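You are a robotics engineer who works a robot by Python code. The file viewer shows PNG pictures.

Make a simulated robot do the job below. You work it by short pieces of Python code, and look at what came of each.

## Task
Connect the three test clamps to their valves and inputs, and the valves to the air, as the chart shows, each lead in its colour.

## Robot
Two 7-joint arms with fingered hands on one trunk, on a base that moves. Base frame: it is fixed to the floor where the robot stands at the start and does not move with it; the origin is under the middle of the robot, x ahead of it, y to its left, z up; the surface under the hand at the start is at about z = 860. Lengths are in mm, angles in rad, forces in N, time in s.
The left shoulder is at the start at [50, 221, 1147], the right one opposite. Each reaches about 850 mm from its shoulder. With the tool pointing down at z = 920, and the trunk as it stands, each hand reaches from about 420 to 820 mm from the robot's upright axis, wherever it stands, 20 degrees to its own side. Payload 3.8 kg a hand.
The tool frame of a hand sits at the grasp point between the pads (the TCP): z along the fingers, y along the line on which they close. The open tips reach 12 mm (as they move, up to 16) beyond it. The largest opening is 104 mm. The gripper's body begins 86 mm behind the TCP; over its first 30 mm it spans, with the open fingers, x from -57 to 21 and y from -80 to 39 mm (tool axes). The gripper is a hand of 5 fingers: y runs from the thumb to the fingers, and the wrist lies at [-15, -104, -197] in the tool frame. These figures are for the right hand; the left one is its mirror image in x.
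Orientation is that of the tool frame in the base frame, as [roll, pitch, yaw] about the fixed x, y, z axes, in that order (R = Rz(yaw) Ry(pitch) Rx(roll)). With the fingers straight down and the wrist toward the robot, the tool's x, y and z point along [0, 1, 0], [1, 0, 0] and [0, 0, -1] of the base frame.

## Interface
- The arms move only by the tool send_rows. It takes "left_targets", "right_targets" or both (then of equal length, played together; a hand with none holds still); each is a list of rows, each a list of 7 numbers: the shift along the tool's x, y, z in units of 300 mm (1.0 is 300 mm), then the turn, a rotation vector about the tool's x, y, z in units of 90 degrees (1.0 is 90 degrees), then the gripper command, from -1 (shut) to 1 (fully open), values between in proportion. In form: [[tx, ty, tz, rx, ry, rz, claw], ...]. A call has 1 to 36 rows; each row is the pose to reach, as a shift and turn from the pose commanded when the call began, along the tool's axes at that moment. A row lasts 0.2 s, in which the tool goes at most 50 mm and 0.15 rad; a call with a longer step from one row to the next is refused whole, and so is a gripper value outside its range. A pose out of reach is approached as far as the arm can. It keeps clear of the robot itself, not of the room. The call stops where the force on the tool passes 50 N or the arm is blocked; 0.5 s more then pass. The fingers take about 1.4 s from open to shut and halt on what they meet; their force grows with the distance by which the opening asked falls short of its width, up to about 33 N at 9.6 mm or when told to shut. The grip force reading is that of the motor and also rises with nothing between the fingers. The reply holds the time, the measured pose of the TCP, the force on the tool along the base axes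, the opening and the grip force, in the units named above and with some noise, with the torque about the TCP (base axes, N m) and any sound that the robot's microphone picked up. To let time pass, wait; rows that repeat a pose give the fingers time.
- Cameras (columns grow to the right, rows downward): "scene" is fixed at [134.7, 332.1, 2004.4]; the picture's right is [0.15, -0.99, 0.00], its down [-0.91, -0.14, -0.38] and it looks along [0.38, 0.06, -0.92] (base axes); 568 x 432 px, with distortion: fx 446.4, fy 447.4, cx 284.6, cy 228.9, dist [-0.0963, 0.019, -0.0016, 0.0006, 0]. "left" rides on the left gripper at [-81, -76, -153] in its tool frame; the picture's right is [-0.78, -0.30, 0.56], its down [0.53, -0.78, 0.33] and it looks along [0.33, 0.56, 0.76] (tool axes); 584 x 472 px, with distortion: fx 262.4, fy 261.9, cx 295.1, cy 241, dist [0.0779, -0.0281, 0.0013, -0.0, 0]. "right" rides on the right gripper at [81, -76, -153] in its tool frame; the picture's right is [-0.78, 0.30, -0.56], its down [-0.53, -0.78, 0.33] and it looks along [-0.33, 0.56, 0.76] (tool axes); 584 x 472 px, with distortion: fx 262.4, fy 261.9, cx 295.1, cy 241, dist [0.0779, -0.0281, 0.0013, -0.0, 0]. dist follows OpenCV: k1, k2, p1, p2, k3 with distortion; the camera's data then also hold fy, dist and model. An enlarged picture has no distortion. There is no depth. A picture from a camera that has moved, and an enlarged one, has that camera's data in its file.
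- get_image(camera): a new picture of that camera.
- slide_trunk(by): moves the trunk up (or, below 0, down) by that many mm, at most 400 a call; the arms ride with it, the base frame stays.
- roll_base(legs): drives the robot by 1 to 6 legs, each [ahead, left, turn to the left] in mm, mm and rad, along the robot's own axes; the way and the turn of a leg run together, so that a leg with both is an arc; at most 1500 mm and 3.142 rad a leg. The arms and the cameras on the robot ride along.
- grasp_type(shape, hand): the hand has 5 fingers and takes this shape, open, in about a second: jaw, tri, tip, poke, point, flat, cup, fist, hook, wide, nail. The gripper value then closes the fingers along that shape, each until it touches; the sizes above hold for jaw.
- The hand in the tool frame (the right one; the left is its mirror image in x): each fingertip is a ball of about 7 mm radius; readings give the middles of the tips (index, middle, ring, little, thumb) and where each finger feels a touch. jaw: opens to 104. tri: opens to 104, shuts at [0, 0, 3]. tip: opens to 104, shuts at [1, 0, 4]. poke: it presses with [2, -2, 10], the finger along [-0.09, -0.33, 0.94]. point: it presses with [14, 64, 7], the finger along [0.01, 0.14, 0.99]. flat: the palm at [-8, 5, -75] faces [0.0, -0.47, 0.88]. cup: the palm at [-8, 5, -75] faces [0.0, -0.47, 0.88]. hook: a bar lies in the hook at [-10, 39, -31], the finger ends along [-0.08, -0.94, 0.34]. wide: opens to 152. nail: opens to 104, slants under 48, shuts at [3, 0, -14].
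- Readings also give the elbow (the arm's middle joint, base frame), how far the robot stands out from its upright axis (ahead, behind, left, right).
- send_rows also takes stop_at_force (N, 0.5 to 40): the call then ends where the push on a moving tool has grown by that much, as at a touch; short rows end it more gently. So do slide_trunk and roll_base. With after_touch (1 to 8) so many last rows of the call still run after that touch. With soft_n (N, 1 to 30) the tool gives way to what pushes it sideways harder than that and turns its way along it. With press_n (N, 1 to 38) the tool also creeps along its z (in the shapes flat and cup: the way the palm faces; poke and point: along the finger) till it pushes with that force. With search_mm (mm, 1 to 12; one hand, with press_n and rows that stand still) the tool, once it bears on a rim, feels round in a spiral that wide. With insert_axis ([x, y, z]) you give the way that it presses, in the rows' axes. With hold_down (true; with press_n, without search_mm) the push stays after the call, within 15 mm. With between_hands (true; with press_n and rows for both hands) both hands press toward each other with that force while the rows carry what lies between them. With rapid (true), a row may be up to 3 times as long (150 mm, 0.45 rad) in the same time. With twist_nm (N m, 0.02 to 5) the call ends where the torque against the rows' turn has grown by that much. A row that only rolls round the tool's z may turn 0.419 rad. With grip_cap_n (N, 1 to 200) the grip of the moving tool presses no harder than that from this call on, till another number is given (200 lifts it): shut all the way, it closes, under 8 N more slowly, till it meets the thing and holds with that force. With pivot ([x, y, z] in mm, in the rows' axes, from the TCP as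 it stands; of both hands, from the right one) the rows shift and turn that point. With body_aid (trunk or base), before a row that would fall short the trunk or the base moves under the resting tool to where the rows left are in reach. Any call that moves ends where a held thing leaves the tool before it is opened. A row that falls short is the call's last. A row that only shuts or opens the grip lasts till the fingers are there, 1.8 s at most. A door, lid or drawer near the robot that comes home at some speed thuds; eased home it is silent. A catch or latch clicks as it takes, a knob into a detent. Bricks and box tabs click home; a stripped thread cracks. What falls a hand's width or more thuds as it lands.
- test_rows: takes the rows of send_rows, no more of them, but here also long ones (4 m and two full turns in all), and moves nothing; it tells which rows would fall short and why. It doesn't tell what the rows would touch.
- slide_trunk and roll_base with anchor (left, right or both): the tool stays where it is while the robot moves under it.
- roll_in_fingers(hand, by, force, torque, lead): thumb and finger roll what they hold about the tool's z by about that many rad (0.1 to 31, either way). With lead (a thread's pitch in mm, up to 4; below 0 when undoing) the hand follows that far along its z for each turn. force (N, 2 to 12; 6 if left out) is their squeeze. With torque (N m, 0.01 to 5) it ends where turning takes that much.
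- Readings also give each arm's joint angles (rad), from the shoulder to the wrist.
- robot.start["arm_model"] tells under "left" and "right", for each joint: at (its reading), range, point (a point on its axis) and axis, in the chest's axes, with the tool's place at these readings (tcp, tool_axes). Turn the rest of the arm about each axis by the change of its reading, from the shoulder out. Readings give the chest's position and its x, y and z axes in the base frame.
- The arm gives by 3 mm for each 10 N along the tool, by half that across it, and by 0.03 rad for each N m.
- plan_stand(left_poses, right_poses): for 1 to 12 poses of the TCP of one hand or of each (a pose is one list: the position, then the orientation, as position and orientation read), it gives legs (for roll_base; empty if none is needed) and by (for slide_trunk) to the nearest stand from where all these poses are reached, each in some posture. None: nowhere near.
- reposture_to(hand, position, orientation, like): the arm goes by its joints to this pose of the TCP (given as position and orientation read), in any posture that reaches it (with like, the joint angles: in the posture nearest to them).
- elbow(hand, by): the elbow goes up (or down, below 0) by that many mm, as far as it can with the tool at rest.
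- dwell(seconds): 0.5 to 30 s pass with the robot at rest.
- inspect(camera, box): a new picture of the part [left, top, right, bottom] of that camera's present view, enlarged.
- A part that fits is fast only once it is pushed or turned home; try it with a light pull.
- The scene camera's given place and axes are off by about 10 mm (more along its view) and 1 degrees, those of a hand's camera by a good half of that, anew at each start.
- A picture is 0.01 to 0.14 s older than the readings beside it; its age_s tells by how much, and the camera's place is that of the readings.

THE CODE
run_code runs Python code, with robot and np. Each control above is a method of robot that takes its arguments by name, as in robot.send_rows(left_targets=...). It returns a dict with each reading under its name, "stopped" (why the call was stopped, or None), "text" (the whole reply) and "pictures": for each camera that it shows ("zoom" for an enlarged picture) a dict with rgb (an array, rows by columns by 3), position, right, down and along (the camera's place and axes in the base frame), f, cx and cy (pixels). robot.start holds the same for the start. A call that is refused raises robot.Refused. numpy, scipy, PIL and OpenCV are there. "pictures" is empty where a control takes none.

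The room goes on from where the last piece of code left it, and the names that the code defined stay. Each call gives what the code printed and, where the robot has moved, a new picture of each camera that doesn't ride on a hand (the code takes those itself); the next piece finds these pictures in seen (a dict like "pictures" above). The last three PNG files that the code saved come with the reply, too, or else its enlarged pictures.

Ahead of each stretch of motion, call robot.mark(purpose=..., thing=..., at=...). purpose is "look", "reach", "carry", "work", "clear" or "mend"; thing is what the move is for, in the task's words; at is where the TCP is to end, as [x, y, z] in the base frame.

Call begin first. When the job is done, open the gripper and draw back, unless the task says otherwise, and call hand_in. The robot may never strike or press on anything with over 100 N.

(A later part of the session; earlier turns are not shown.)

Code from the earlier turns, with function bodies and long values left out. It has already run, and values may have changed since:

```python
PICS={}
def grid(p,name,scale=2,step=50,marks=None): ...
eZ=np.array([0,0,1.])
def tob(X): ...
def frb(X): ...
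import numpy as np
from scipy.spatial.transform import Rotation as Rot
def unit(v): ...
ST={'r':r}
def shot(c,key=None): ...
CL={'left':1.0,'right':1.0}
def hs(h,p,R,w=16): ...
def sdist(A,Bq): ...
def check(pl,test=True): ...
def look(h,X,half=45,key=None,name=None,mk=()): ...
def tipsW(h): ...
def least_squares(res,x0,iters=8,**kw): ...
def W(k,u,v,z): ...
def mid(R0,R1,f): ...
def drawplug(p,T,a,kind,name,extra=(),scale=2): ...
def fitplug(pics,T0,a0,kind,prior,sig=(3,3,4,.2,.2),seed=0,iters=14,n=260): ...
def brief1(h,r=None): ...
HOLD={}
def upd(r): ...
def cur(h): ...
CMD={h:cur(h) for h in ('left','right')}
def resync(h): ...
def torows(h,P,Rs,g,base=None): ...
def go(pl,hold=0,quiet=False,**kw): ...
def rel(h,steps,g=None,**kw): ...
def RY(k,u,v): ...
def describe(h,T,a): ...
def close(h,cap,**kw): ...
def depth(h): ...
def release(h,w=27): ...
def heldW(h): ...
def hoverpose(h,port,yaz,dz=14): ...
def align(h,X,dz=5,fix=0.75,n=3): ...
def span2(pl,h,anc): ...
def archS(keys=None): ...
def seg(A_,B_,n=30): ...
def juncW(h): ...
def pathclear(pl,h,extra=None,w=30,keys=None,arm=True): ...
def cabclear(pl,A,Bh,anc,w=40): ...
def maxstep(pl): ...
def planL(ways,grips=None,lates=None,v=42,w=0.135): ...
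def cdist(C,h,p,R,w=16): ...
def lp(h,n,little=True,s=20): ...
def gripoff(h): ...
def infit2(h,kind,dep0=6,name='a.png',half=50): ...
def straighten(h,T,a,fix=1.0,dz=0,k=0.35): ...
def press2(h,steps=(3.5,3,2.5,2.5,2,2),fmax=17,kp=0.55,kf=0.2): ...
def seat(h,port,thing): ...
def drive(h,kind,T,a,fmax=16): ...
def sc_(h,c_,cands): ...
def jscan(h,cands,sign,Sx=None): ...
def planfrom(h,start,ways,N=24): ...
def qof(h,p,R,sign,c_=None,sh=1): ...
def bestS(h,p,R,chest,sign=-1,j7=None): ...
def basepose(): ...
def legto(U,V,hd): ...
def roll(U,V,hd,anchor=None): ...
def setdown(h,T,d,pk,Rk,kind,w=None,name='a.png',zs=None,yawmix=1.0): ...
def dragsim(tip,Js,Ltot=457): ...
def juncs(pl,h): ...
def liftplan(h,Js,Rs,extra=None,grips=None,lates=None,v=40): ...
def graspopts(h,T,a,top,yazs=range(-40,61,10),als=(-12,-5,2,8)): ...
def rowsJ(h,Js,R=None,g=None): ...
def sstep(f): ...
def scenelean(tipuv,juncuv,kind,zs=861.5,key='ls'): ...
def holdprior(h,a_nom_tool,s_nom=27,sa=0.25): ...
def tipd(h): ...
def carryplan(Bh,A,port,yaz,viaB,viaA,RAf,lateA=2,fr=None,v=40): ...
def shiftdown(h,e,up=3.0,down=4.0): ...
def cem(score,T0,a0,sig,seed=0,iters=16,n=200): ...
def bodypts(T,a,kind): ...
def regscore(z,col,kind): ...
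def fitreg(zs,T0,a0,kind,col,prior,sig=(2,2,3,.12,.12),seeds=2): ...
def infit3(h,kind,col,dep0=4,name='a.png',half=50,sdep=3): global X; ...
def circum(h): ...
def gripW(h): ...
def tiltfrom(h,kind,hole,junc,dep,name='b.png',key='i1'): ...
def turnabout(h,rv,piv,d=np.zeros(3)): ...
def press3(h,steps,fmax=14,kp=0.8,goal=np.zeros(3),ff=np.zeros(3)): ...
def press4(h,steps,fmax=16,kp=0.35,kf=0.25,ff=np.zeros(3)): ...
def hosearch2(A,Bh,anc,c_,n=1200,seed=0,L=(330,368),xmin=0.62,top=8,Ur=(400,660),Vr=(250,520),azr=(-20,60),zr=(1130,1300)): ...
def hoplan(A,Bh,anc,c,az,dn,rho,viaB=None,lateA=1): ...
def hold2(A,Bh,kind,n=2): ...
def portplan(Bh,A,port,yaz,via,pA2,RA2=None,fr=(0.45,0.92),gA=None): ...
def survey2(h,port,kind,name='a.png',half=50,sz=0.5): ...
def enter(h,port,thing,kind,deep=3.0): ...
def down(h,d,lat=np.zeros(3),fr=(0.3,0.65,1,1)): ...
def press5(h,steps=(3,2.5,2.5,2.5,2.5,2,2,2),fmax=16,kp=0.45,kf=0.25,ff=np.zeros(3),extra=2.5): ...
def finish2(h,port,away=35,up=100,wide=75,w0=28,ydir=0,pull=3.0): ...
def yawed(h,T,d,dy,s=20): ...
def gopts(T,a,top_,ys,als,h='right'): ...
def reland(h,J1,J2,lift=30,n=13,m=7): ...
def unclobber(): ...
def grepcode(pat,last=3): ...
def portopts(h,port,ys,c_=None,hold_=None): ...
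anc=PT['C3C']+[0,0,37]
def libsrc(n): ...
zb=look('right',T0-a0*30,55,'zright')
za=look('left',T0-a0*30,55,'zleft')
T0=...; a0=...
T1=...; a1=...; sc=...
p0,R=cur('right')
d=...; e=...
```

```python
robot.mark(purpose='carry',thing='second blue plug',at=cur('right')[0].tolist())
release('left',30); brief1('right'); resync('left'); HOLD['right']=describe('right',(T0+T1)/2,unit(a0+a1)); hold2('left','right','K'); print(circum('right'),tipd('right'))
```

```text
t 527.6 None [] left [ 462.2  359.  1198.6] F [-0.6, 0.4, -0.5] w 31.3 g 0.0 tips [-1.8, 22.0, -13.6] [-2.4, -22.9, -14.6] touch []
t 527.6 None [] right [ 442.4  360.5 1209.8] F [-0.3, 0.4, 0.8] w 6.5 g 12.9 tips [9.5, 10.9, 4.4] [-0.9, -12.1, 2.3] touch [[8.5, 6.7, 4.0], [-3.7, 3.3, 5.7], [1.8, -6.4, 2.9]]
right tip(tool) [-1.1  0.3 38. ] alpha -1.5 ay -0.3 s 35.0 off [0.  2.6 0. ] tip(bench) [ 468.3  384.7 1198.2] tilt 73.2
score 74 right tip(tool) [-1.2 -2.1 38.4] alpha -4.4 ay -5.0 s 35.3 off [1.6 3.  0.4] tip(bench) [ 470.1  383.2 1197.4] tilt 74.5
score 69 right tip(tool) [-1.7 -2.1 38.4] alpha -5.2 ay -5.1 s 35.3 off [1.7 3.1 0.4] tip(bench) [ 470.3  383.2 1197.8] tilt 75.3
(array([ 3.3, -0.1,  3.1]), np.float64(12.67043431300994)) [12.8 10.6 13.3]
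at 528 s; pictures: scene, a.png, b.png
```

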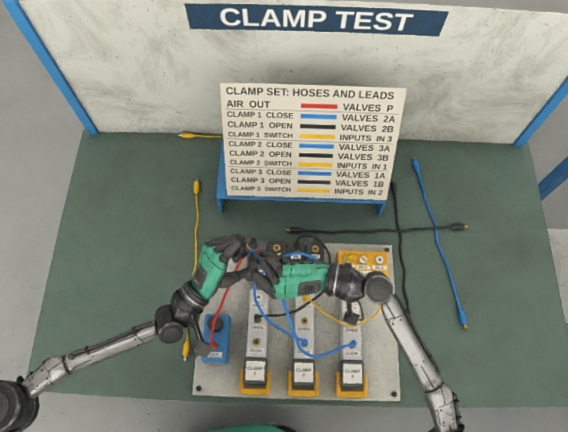

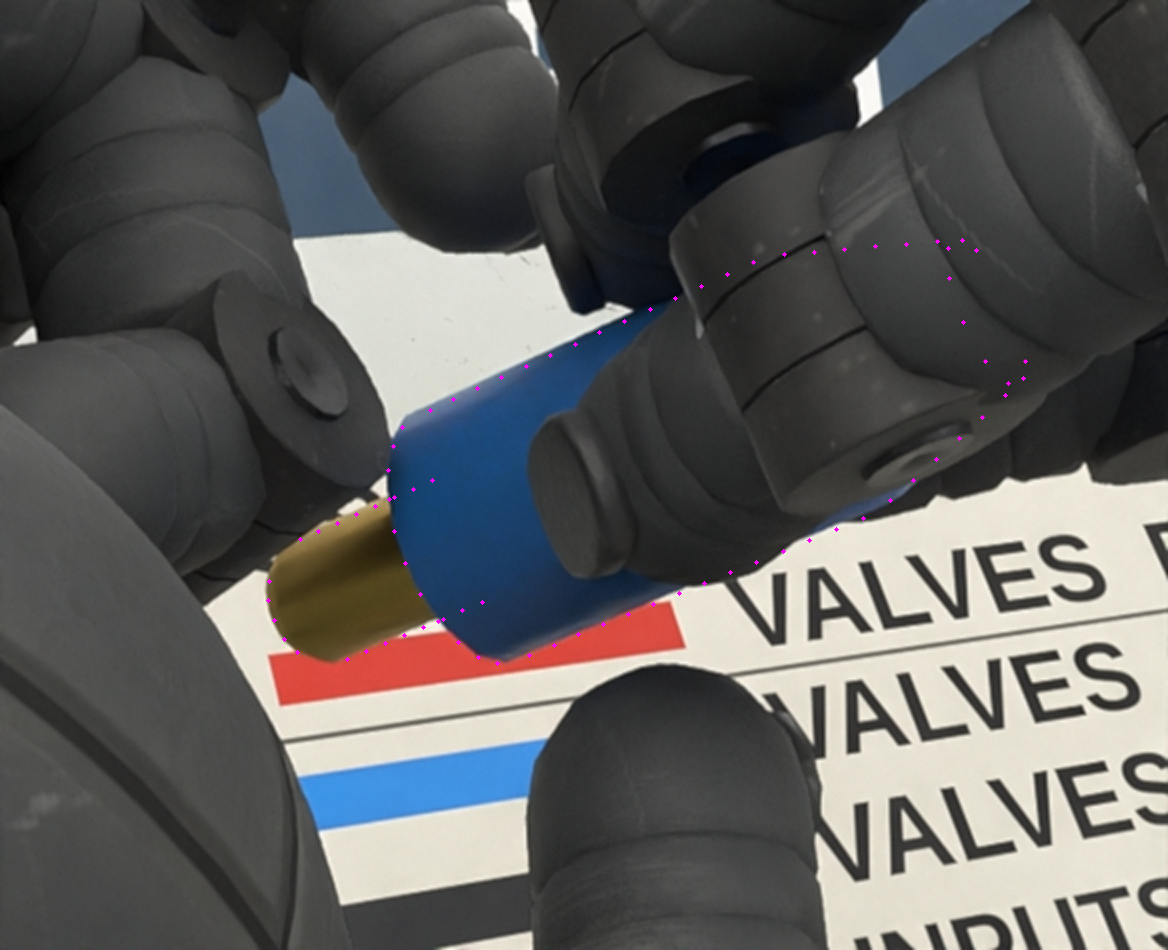

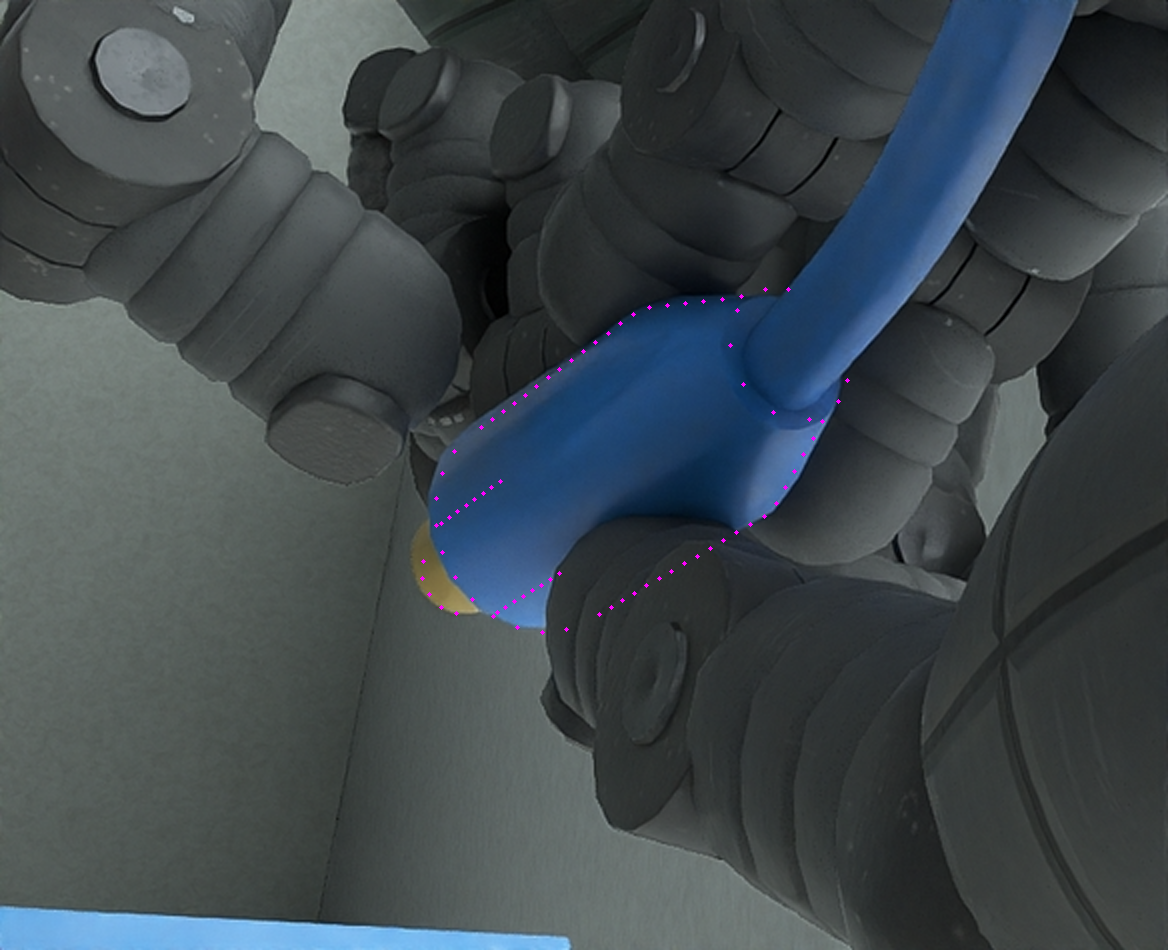

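```python
pl,pH=portplan('right','left','1A',55,[[490,335,1190],[545,345,1100],[540,342,1020]],[430,600,1230],None,fr=(0.45,0.92,1.0))
print([(round(sdist(hs('right',p_,R_,16),archS(['B1']))),round(sdist(hs('right',p_,R_,16),archS(['R']))),round(sdist(hs('right',p_,R_,16),archS(['K1'])))) for p_,R_ in zip(pl['right'][0],pl['right'][1].as_matrix())])
```

```text
left N 18 clear 0 (99.0, 'table', [-2.0, 22.0, -14.0]) track (0.2, 0.41, 111) [2.24, 0.88, -2.16, 1.87, 1.67, 0.59, 0.6]
right N 18 clear 17 (48.0, 'valves', [0.0, -15.0, 3.0]) track (1.35, 0.04, 72) [1.36, 1.0, -1.07, 1.4, 1.74, -1.11, -0.45]
arm-arm 0 15
every row is in reach
left fingertips at the last pose, as now bent (base frame): [[356.0, 657.0, 1254.0], [331.0, 688.0, 1236.0], [335.0, 704.0, 1229.0], [338.0, 716.0, 1226.0], [335.0, 655.0, 1215.0]]
right fingertips at the last pose, as now bent (base frame): [[476.0, 413.0, 977.0], [490.0, 399.0, 975.0], [501.0, 374.0, 1041.0], [512.0, 367.0, 1044.0], [475.0, 387.0, 976.0]]
[339, 329, 330, 332, 335, 338, 340, 342, 344, 345, 345, 344, 338, 324, 308, 292, 278, 274]
[15, 41, 31, 19, 20, 27, 40, 61, 88, 114, 143, 172, 202, 233, 250, 270, 287, 293]
[[116, 99], [136, 99], [130, 99], [123, 99], [116, 99], [110, 99], [104, 99], [97, 99], [90, 99], [82, 99], [74, 99], [64, 99], [51, 99], [32, 99], [12, 99], [-9, 75], [-5, 55], [-1, 48]]
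[(144, 116, 233), (158, 136, 247), (151, 130, 238), (142, 123, 228), (134, 116, 218), (127, 110, 207), (120, 104, 196), (112, 97, 185), (103, 90, 174), (95, 82, 163), (85, 74, 151), (74, 64, 137), (59, 51, 118), (35, 32, 93), (12, 19, 71), (-9, 13, 54), (-5, 10, 38), (-1, 9, 34)]
at 528 s; pictures: scene
```

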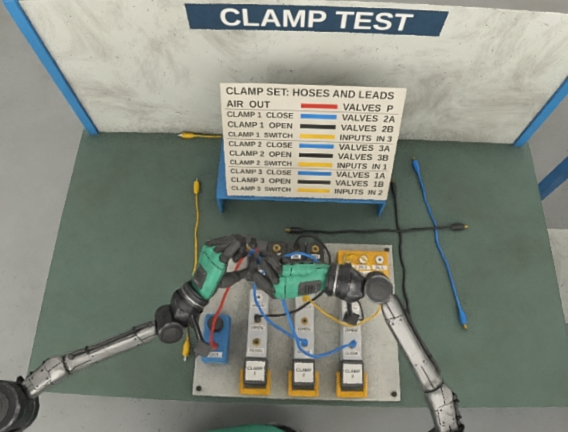

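```python
def portplan2(Bh,A,port,yaz,via,waysA,fr,gA=None,lateA=1):
    pR,RR=CMD[Bh]; pL,RL=CMD[A]; aw=heldW(Bh)[1]; pH,RH=hoverpose(Bh,port,yaz)
    pl=planL({Bh:[(pR-aw*20,RR),(pR-aw*40,RR)]+[(frb(x),mid(RR,RH,f)) for x,f in zip(via,fr)]+[(pH,RH)],A:[(pL-RL[:,2]*40,RL)]+waysA},{A:gA} if gA else None,{A:lateA},v=40)
    check(pl); print(span2(pl,Bh,anc)); Tt,at=HOLD[Bh]; o_=[]
    for p_,R_,q_,S_ in zip(pl[Bh][0],pl[Bh][1].as_matrix(),pl[A][0],pl[A][1].as_matrix()):
        P_=np.array([np.r_[p_+R_@(Tt-at*k),r_] for k,r_ in ((3,4),(18,8),(28,8))]); HA=hs(A,q_,S_,30); o_.append((round(sdist(hs(Bh,p_,R_,16),HA)),round(sdist(P_,HA))))
    print(o_[:8]); pathclear(pl,Bh,None,16,arm=False); return pl,pH
RL=CMD['left'][1]
pl,pH=portplan2('right','left','1A',55,[[485,320,1190],[548,340,1100],[542,340,1020]],[(frb([430,600,1230]),RL)],(0.45,0.92,1.0))
```

```text
left N 18 clear 0 (99.0, 'table', [-2.0, 22.0, -14.0]) track (0.18, 0.48, 108) [2.18, 0.9, -2.08, 1.87, 1.64, 0.55, 0.59]
right N 18 clear 17 (48.0, 'valves', [0.0, -15.0, 3.0]) track (1.37, 0.04, 69) [1.31, 0.98, -0.99, 1.4, 1.69, -1.14, -0.45]
arm-arm 0 15
every row is in reach
left fingertips at the last pose, as now bent (base frame): [[356.0, 657.0, 1254.0], [331.0, 688.0, 1236.0], [335.0, 704.0, 1229.0], [338.0, 716.0, 1226.0], [335.0, 655.0, 1215.0]]
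right fingertips at the last pose, as now bent (base frame): [[476.0, 413.0, 977.0], [490.0, 399.0, 975.0], [501.0, 374.0, 1041.0], [512.0, 367.0, 1044.0], [475.0, 387.0, 976.0]]
[339, 329, 326, 326, 327, 329, 331, 332, 334, 337, 340, 340, 337, 323, 307, 292, 278, 274]
[(15, 7), (41, 17), (38, 27), (38, 43), (49, 63), (64, 87), (81, 112), (102, 138)]
[[116, 99], [136, 99], [134, 99], [129, 99], [123, 99], [118, 99], [112, 99], [105, 99], [97, 99], [88, 99], [79, 99], [69, 99], [55, 99], [36, 99], [12, 99], [-8, 74], [-5, 54], [-1, 48]]
at 528 s; pictures: scene
```

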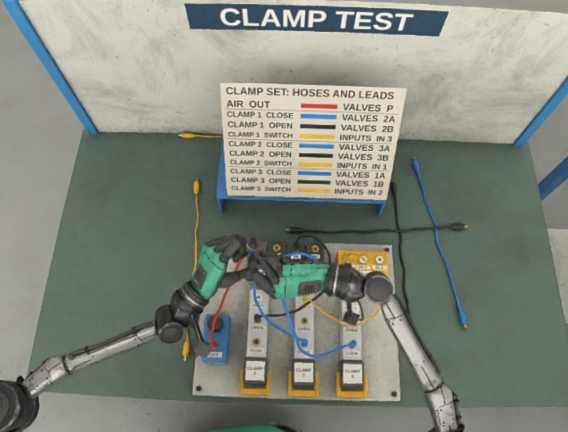

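```python
robot.mark(purpose='carry',thing='blue lead to valve 1A',at=pH.tolist())
go(pl,hold=1); print(circum('right'))
T,a,X=survey2('right','1A','K'); print(tipd('right'))
grid(shot('right','r'),'b.png')
```

```text
["left joints allow a turn about the tool's z of: [5.411, 0.0]", "right joints allow a turn about the tool's z of: [2.967, -1.047]"]
err [ 2.2 -5.9  1.2] 0.002 t 532.2 None [] right [521.1 339.9 976.2] F [-0.4, -0.7, -0.8] w 3.3 g 12.9 tips [9.3, 13.2, 5.3] [-0.9, -8.4, 2.1] touch [[7.6, 10.3, 4.9], [-3.9, 0.8, 6.0], [1.7, -4.7, 2.7]]
err [-1.8  0.9  0.1] 0.001 t 532.2 None [] left [ 432.7  597.1 1230.2] F [0.0, -1.3, -0.5] w 30.7 g 0.1 tips [-1.8, 22.0, -13.6] [-2.4, -22.9, -14.6] touch []
(array([2.9, 3. , 3. ]), np.float64(12.033715723759858))
score 22 right tip(tool) [-2.9 -1.1 38.4] alpha -9.5 ay -5.8 s 35.5 off [3.3 2.9 0.8] tip(bench) [522.  341.1 938.7] tilt 4.7
  socket shift [ 0.3 -2.   0.3]  tip-hole [-0.8  7.8 12.4]  axis [  5.7  -5.8 -99.7] hole px [518.1 633.3]
[12.6 12.2 11.6]
at 532 s; pictures: scene, a.png, b.png
```

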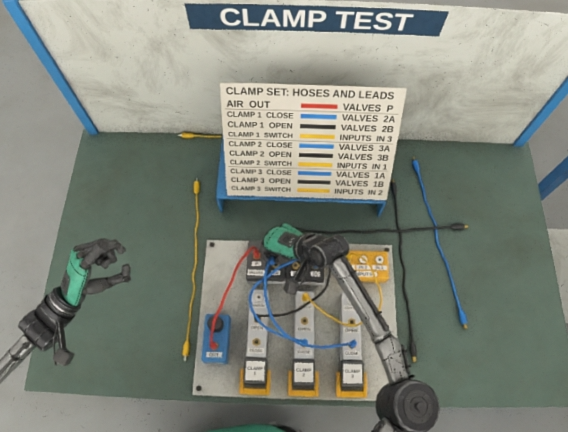

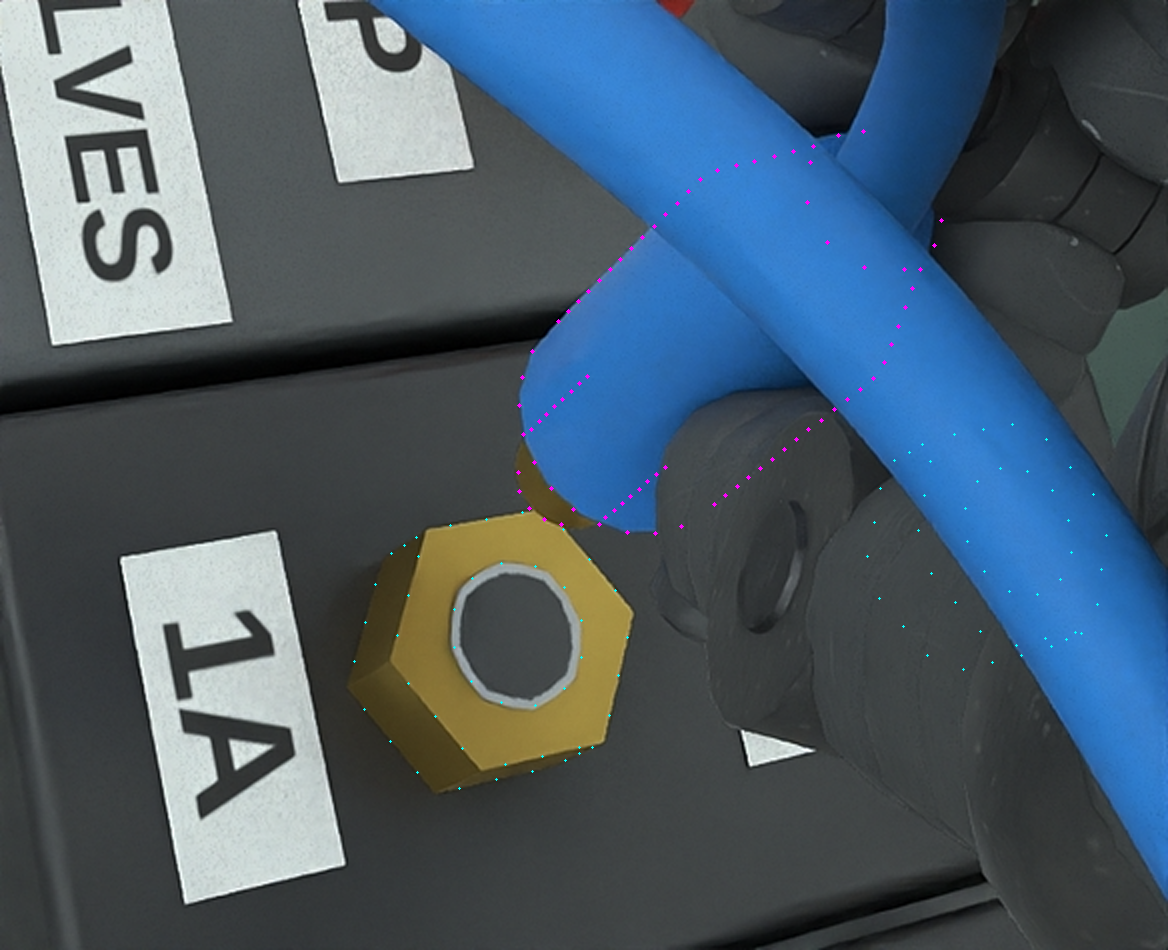

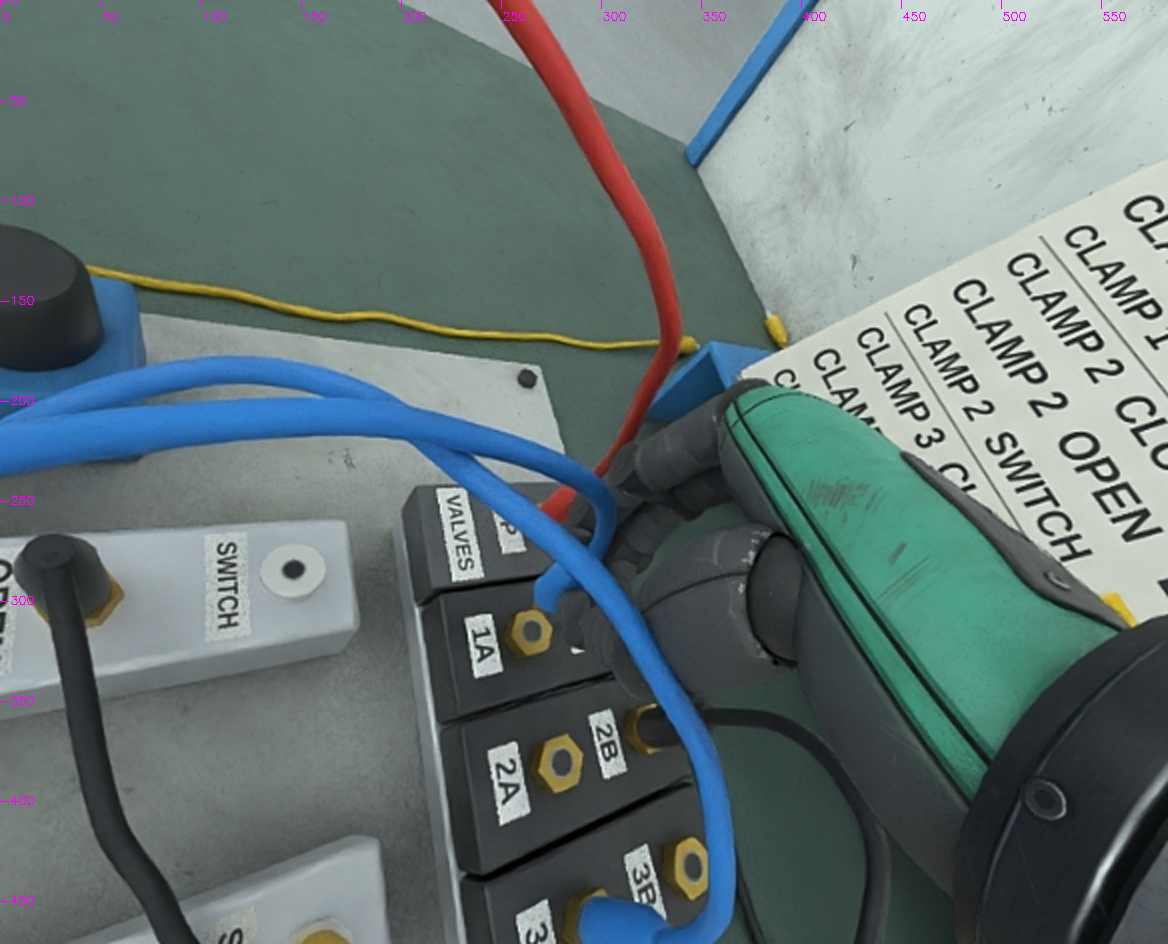

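```python
X=W('last_right',515,636,X[2])
robot.mark(purpose='work',thing='blue plug into valve 1A',at=(X-[0,0,13.4]-cur('right')[1]@HOLD['right'][0]).tolist())
align('right',X,dz=5,fix=1.0,n=4); print(circum('right'))
T,a,X=survey2('right','1A','K',half=45)
```

```text
tip [ 2.3 -1.9  5.3] F [-0.8 -0.2 -0.1] g 13.1 None
(array([2.4, 3.3, 3.2]), np.float64(12.115460746614831))
score 26 right tip(tool) [-4.3  0.6 38.4] alpha -13.1 ay -0.9 s 35.4 off [4.2 1.9 1. ] tip(bench) [527.  331.9 931.4] tilt 6.3
  socket shift [ 1.5 -2.2 -0.8]  tip-hole [ 3.  -1.3  6.4]  axis [ 10.4   3.3 -99.4] hole px [486.5 533.4]
at 533 s; pictures: scene, a.png
```

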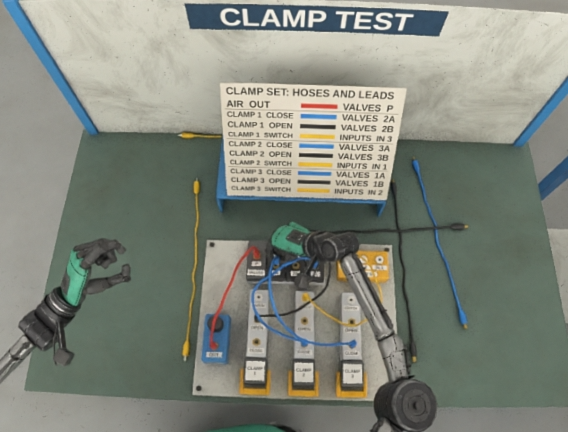

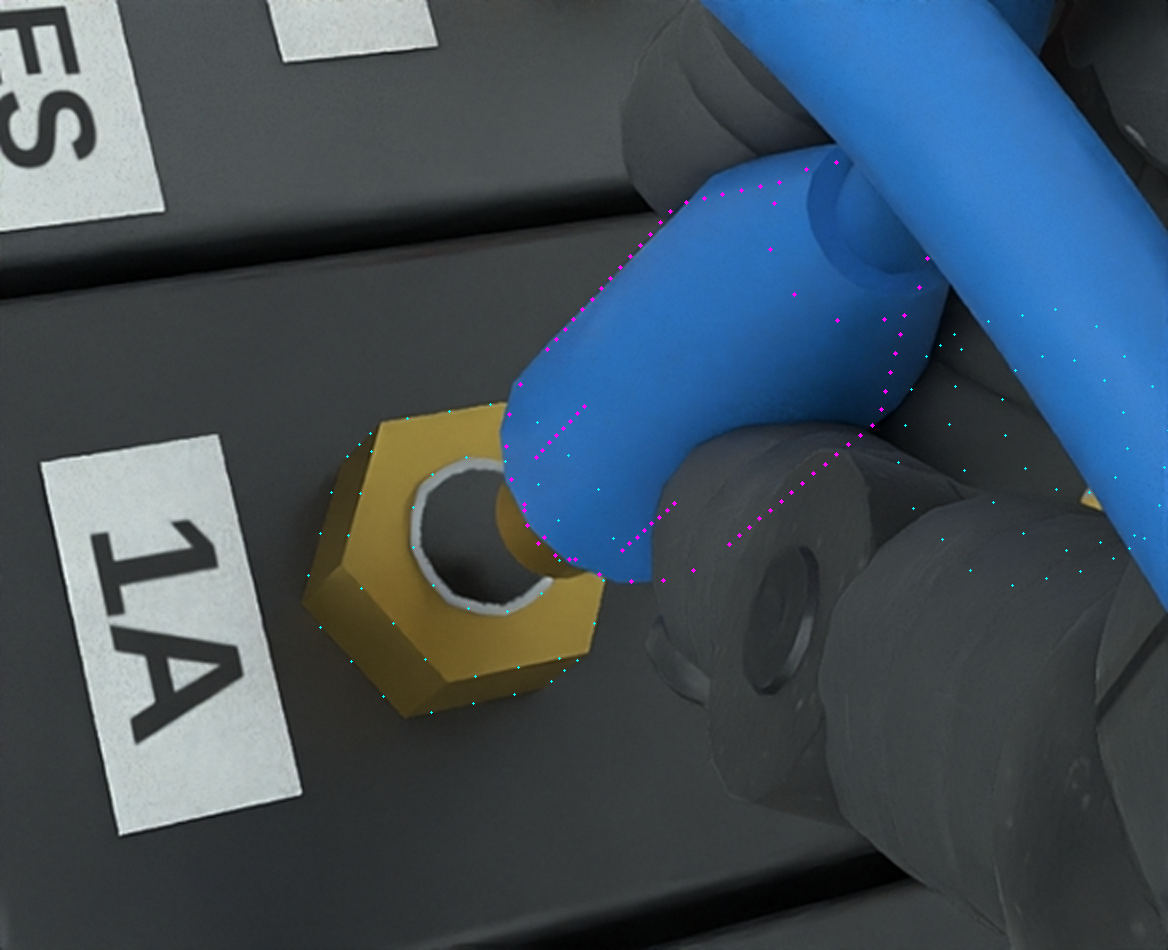

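```python
def fit2pt(h,key,tipuv,juncuv,kind,name='a.png',sz=1.0):
    o,d1=RY(key,*tipuv); _,d2=RY(key,*juncuv); tw=tipsW(h)[[0,1,4]]; p,R=cur(h); Th,ah=heldW(h)
    def res(x):
        T=o+d1*x[0]; J=o+d2*x[1]; a=unit(T-J); v=tw-T; d=np.linalg.norm(v-np.outer(v@a,a),axis=1)
        return [(np.linalg.norm(T-J)-50)/0.2,(d[0]-d[1])/0.7,(d[0]-d[2]-0.8)/1.0,((T-Th)@ah)/sz]
    s=least_squares(res,[(Th-o)@d1,(Th-ah*50-o)@d2]); T=o+d1*s.x[0]; a=unit(T-(o+d2*s.x[1]))
    HOLD[h]=describe(h,T,a); print('axis',tob(a*100),'tipd',tipd(h),'res',np.round(s.fun,1)); drawplug(PICS[key],T,a,kind,name,list(tw)); return T,a
HOLD['right']=(np.array([-2.9,-1.1,38.4]),HOLD['right'][1])
T,a=fit2pt('right','last_right',(558,515),(878,212),'K'); X=W('last_right',486,536,X[2]); print('tip-hole',tob(T-X))
```

```text
Traceback (most recent call last):
  File "code310", line 9, in <module>
    T,a=fit2pt('right','last_right',(558,515),(878,212),'K'); X=W('last_right',486,536,X[2]); print('tip-hole',tob(T-X))
        ~~~~~~^^^^^^^^^^^^^^^^^^^^^^^^^^^^^^^^^^^^^^^^^^^^^^
  File "code310", line 6, in fit2pt
    s=least_squares(res,[(Th-o)@d1,(Th-ah*50-o)@d2]); T=o+d1*s.x[0]; a=unit(T-(o+d2*s.x[1]))
  File "code23", line 8, in least_squares
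    y=x.copy(); y[i]+=1e-5; J[:,i]=(res(y)-r)/1e-5
                                    ~~~~~~^~
TypeError: unsupported operand type(s) for -: 'list' and 'list'
at 533 s; pictures: none, as the robot has not moved
```

```python
def fit2pt(h,key,tipuv,juncuv,kind,name='a.png',sz=1.0):
    o,d1=RY(key,*tipuv); _,d2=RY(key,*juncuv); tw=tipsW(h)[[0,1,4]]; p,R=cur(h); Th,ah=heldW(h)
    def res(x):
        T=o+d1*x[0]; J=o+d2*x[1]; a=unit(T-J); v=tw-T; d=np.linalg.norm(v-np.outer(v@a,a),axis=1)
        return np.array([(np.linalg.norm(T-J)-50)/0.2,(d[0]-d[1])/0.7,(d[0]-d[2]-0.8)/1.0,((T-Th)@ah)/sz])
    s=least_squares(res,np.array([(Th-o)@d1,(Th-ah*50-o)@d2])); x=s.x if hasattr(s,'x') else s; T=o+d1*x[0]; a=unit(T-(o+d2*x[1]))
    HOLD[h]=describe(h,T,a); print('axis',tob(a*100),'tipd',tipd(h),'res',np.round(res(x),1)); drawplug(PICS[key],T,a,kind,name,list(tw)); return T,a
T,a=fit2pt('right','last_right',(558,515),(878,212),'K'); X=W('last_right',486,536,X[2]); print('tip-hole',tob(T-X))
```

```text
right tip(tool) [-3.5 -0.1 38.1] alpha -11.3 ay -4.0 s 34.9 off [3.8 3.1 1. ] tip(bench) [525.9 331.7 931.9] tilt 2.6
axis [  4.5   0.8 -99.9] tipd [12.4 12.9 11.7] res [ 0.  -0.7 -0.1 -0.2]
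tip-hole [ 2.  -1.3  6.8]
at 533 s; pictures: a.png
```

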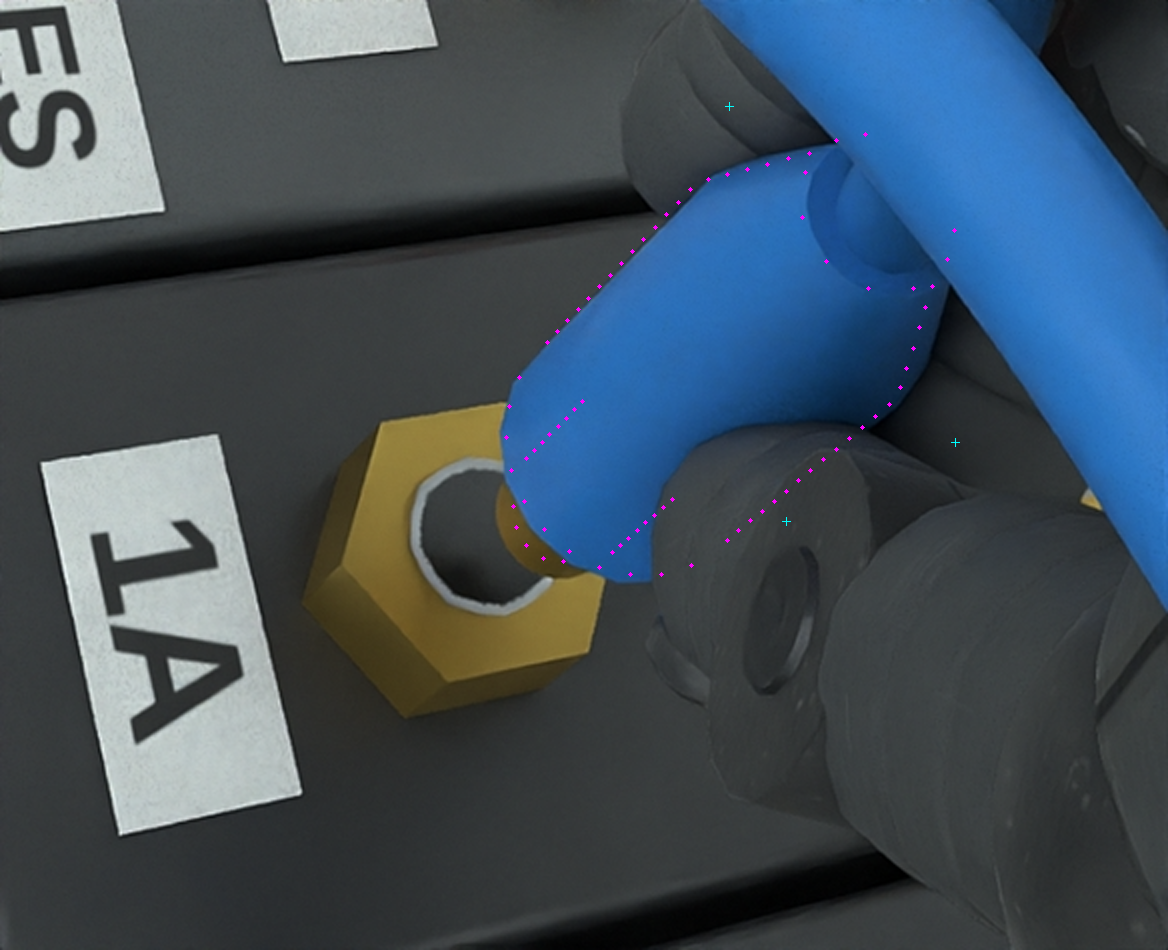

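```python
T,a=fit2pt('right','last_right',(547,523),(880,214),'K','b.png'); e=T-X; print('tip-hole',tob(e))
p,R=CMD['right']; lat=-e*[1,1,0]*0.8; dz=e[2]+3.0
P=np.array([p+lat*k-eZ*dz*f for k,f in ((0.8,0.2),(1,0.5),(1,0.8),(1,1),(1,1))])
r=upd(robot.send_rows(right_targets=torows('right',P,Rot.from_matrix([R]*5),np.full(5,CL['right'])))); CMD['right']=(P[-1],R); print('tip',depth('right'),'F',tob(r['right_ft_force']),circum('right'))
z=look('right',X+[0,0,18],45,'i1'); drawplug(z,*heldW('right'),'K','a.png',[X])
```

```text
right tip(tool) [-3.1 -0.8 38.2] alpha -10.5 ay -4.9 s 35.0 off [3.8 2.9 1. ] tip(bench) [525.1 331.4 931.7] tilt 1.5
axis [   2.6    0.3 -100. ] tipd [12.6 12.9 11.5] res [-0.  -0.5  0.3  0.1]
tip-hole [ 1.2 -1.6  6.6]
tip [ 2.1 -0.2 -2.4] F [-0.4  1.3  0.3] (array([2.4, 3.3, 3.2]), np.float64(12.115460746614831))
at 535 s; pictures: scene, b.png, a.png
```

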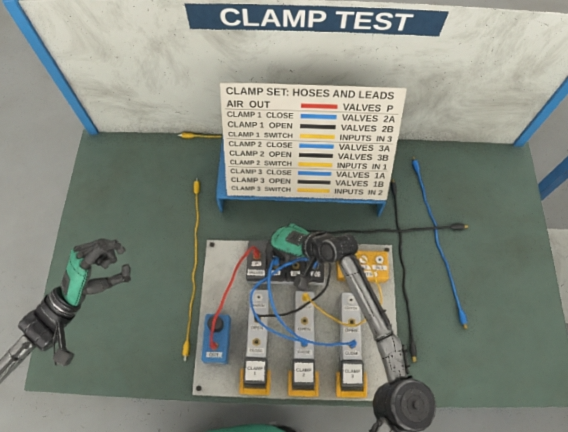

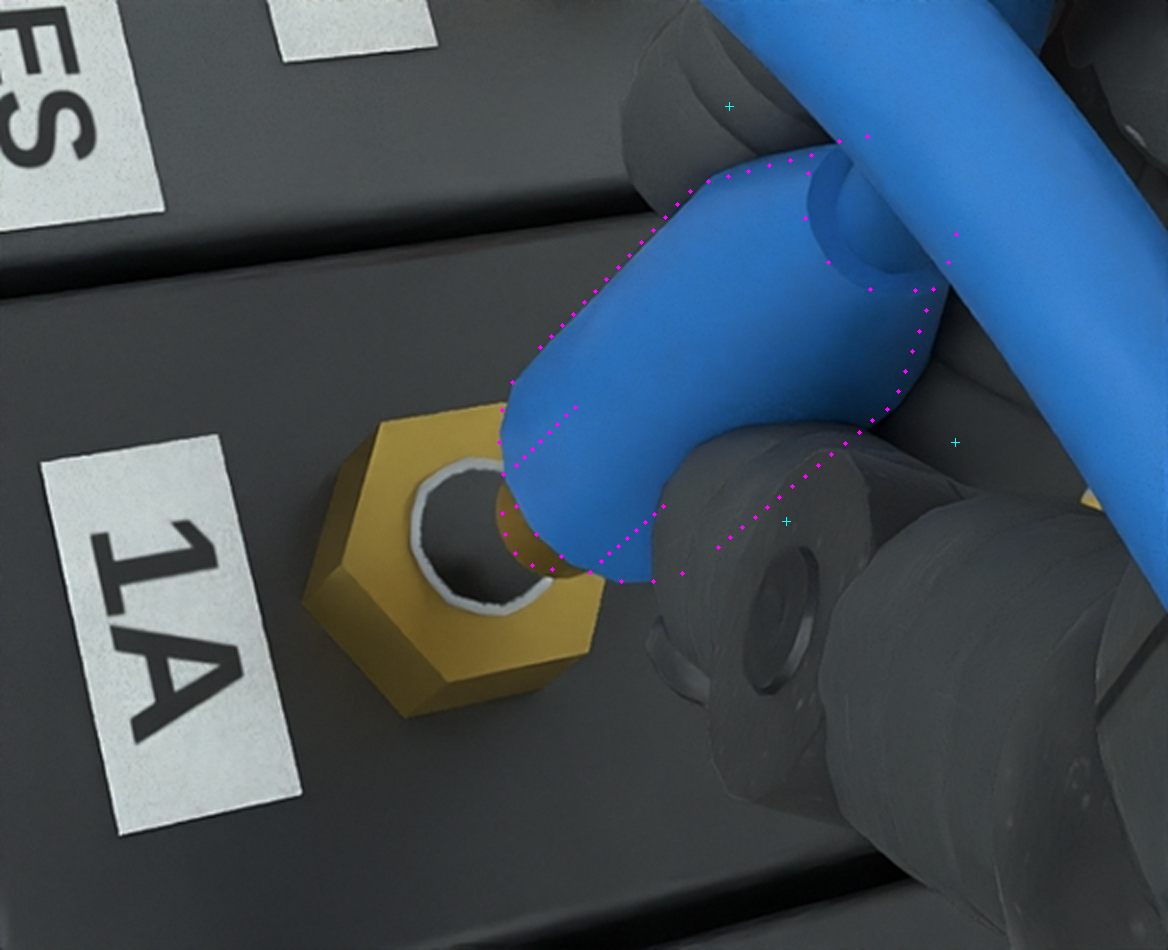

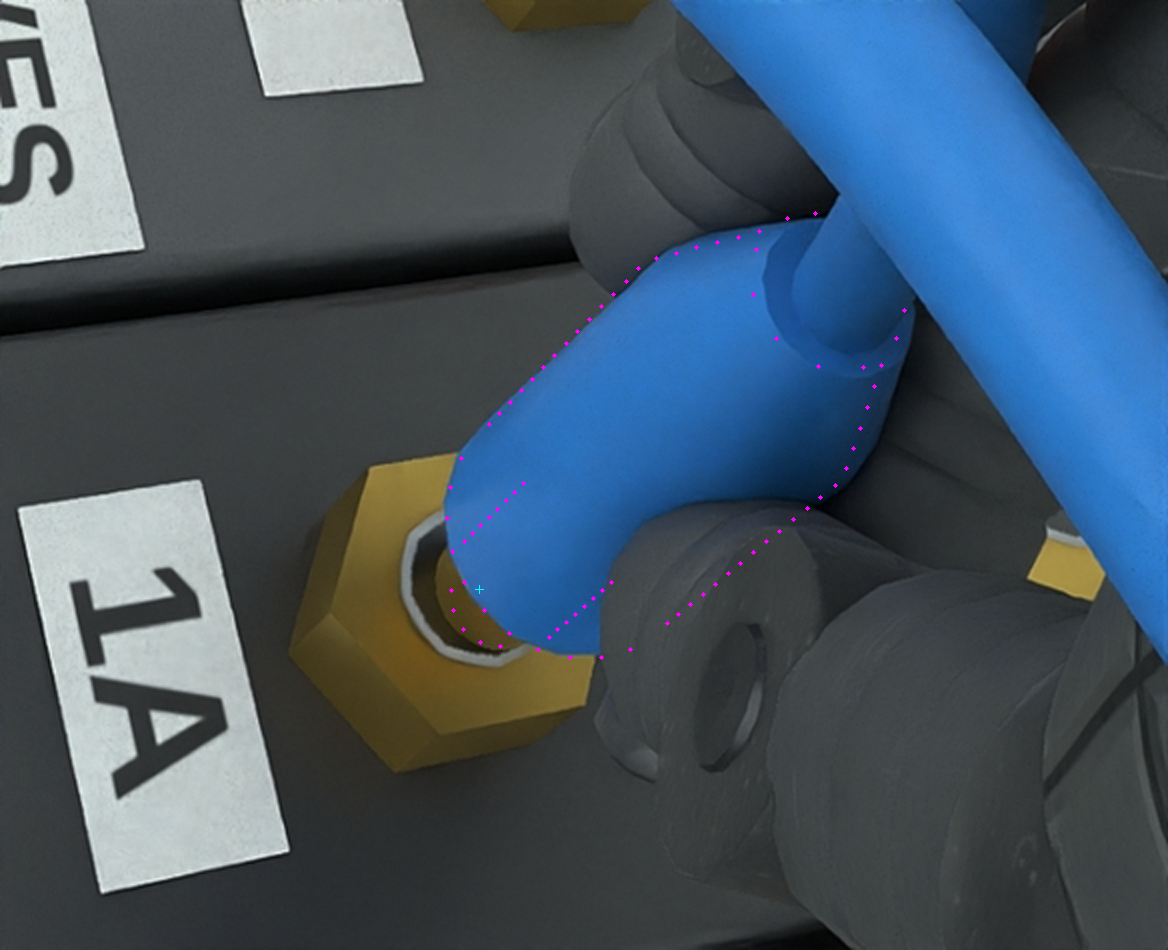

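```python
T,a=fit2pt('right','i1',(484,596),(839,298),'K','b.png'); X=W('i1',477,588,X[2]); print('tip-hole',tob(T-X),'gripoff',tob(gripoff('right')))
if np.degrees(np.arccos(-a[2]))<3.2:
    ok=press5('right'); print(ok)
    z=look('right',X+[0,0,15],45,'i1'); drawplug(z,*heldW('right'),'K','a.png',[X])
```

```text
right tip(tool) [-2.5 -0.8 38.7] alpha -8.8 ay -5.0 s 35.5 off [3.4 3.  0.8] tip(bench) [525.5 333.2 922.3] tilt 1.1
axis [   0.3    1.8 -100. ] tipd [12.7 12.6 11.5] res [-0.1  0.1  0.4  0.4]
tip-hole [ 1.7  0.1 -2.8] gripoff [ 1.6 -0.5  0. ]
tip [-0.5 -0.3 -4.7] grip [-1.8 -0.6] [3.6 2.9] F [-1.1  0.6  1.8] None []
tip [ 0.7  0.4 -6.7] grip [5.3 0.7] [-0.8  6.7] F [-0.3  1.1  4.2] None []
False
at 537 s; pictures: scene, b.png, a.png
```

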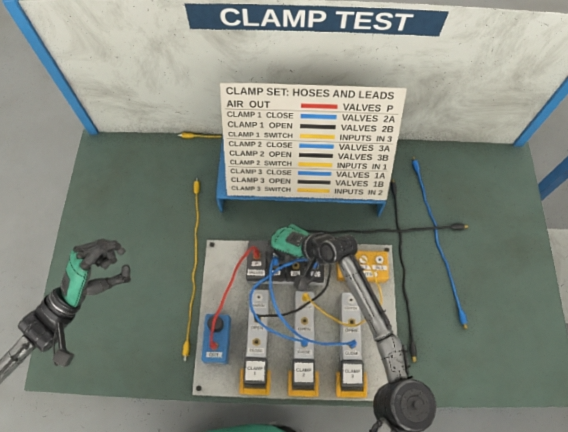

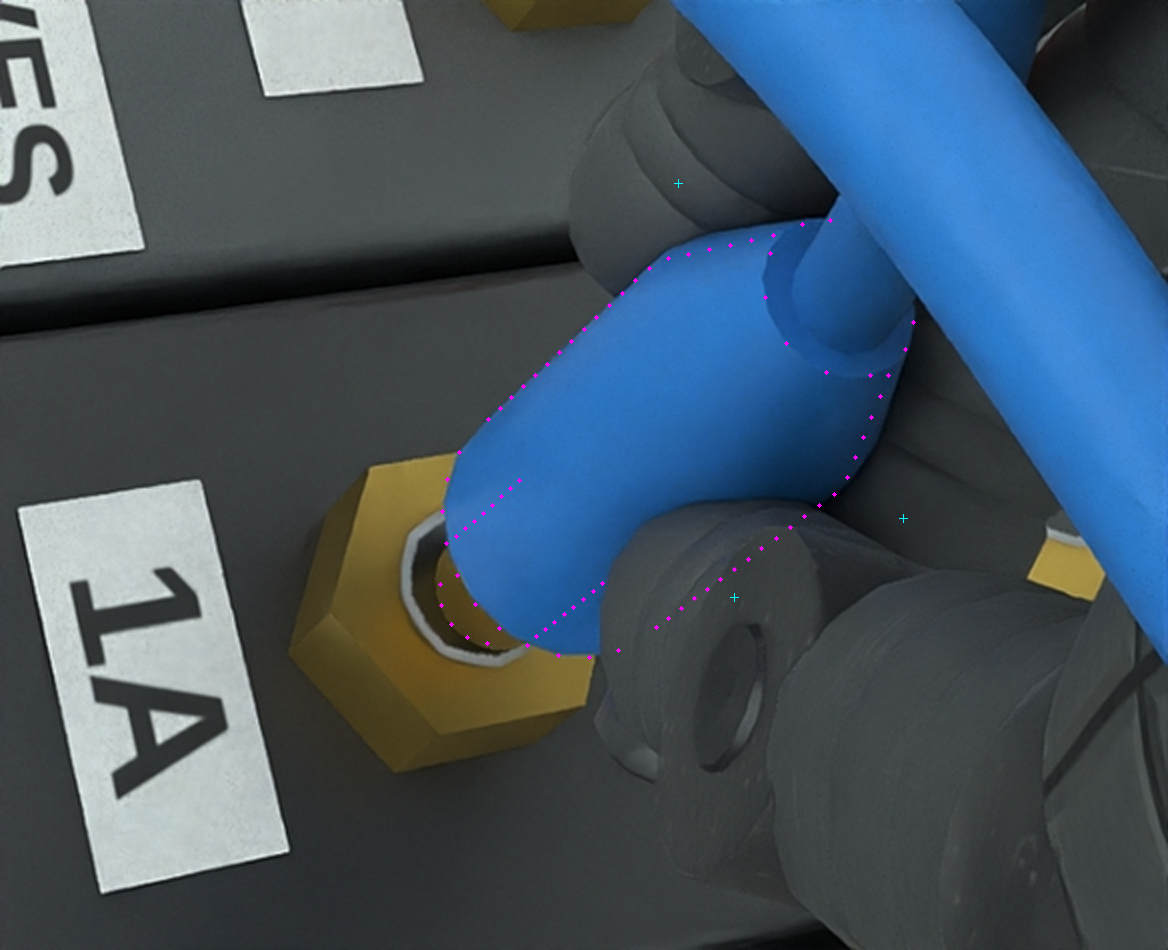

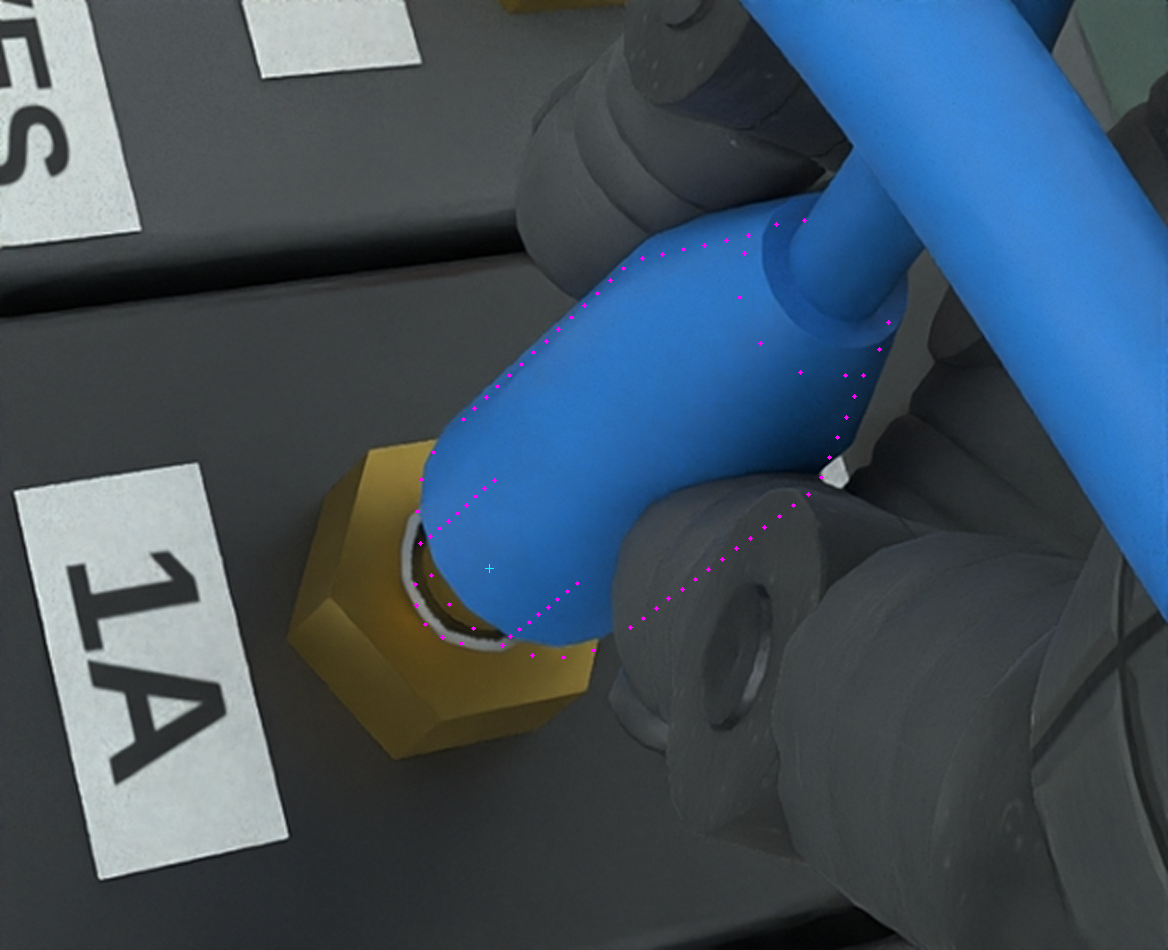

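```python
print(ST['r']['right_fingertips'],ST['r']['right_touch'],ST['r']['right_grip_force'],ST['r']['right_width'])
T_,a_,Xh=tiltfrom('right','K',(479,571),(835,271),6.0); print(tipd('right'))
```

```text
[[11.3, 13.1, 6.5], [-12.4, -0.5, 2.1], [-24.4, -4.0, -66.6], [-36.9, -6.2, -70.5], [-2.8, -6.8, 2.6]] [[8.9, 9.2, 4.8], None, None, None, [-0.7, -3.1, 3.2]] 18.1 0.3
hole [-0.7 -0.1  0. ] axis [ -6.5  -1.2 -99.8]
right tip(tool) [-1.1 -2.2 38. ] alpha -6.8 ay -8.7 s 34.2 off [4.5 3.2 1. ] tip(bench) [522.7 332.9 919.1] tilt 3.8
[13.4 15.8 11.4]
at 537 s; pictures: b.png
```

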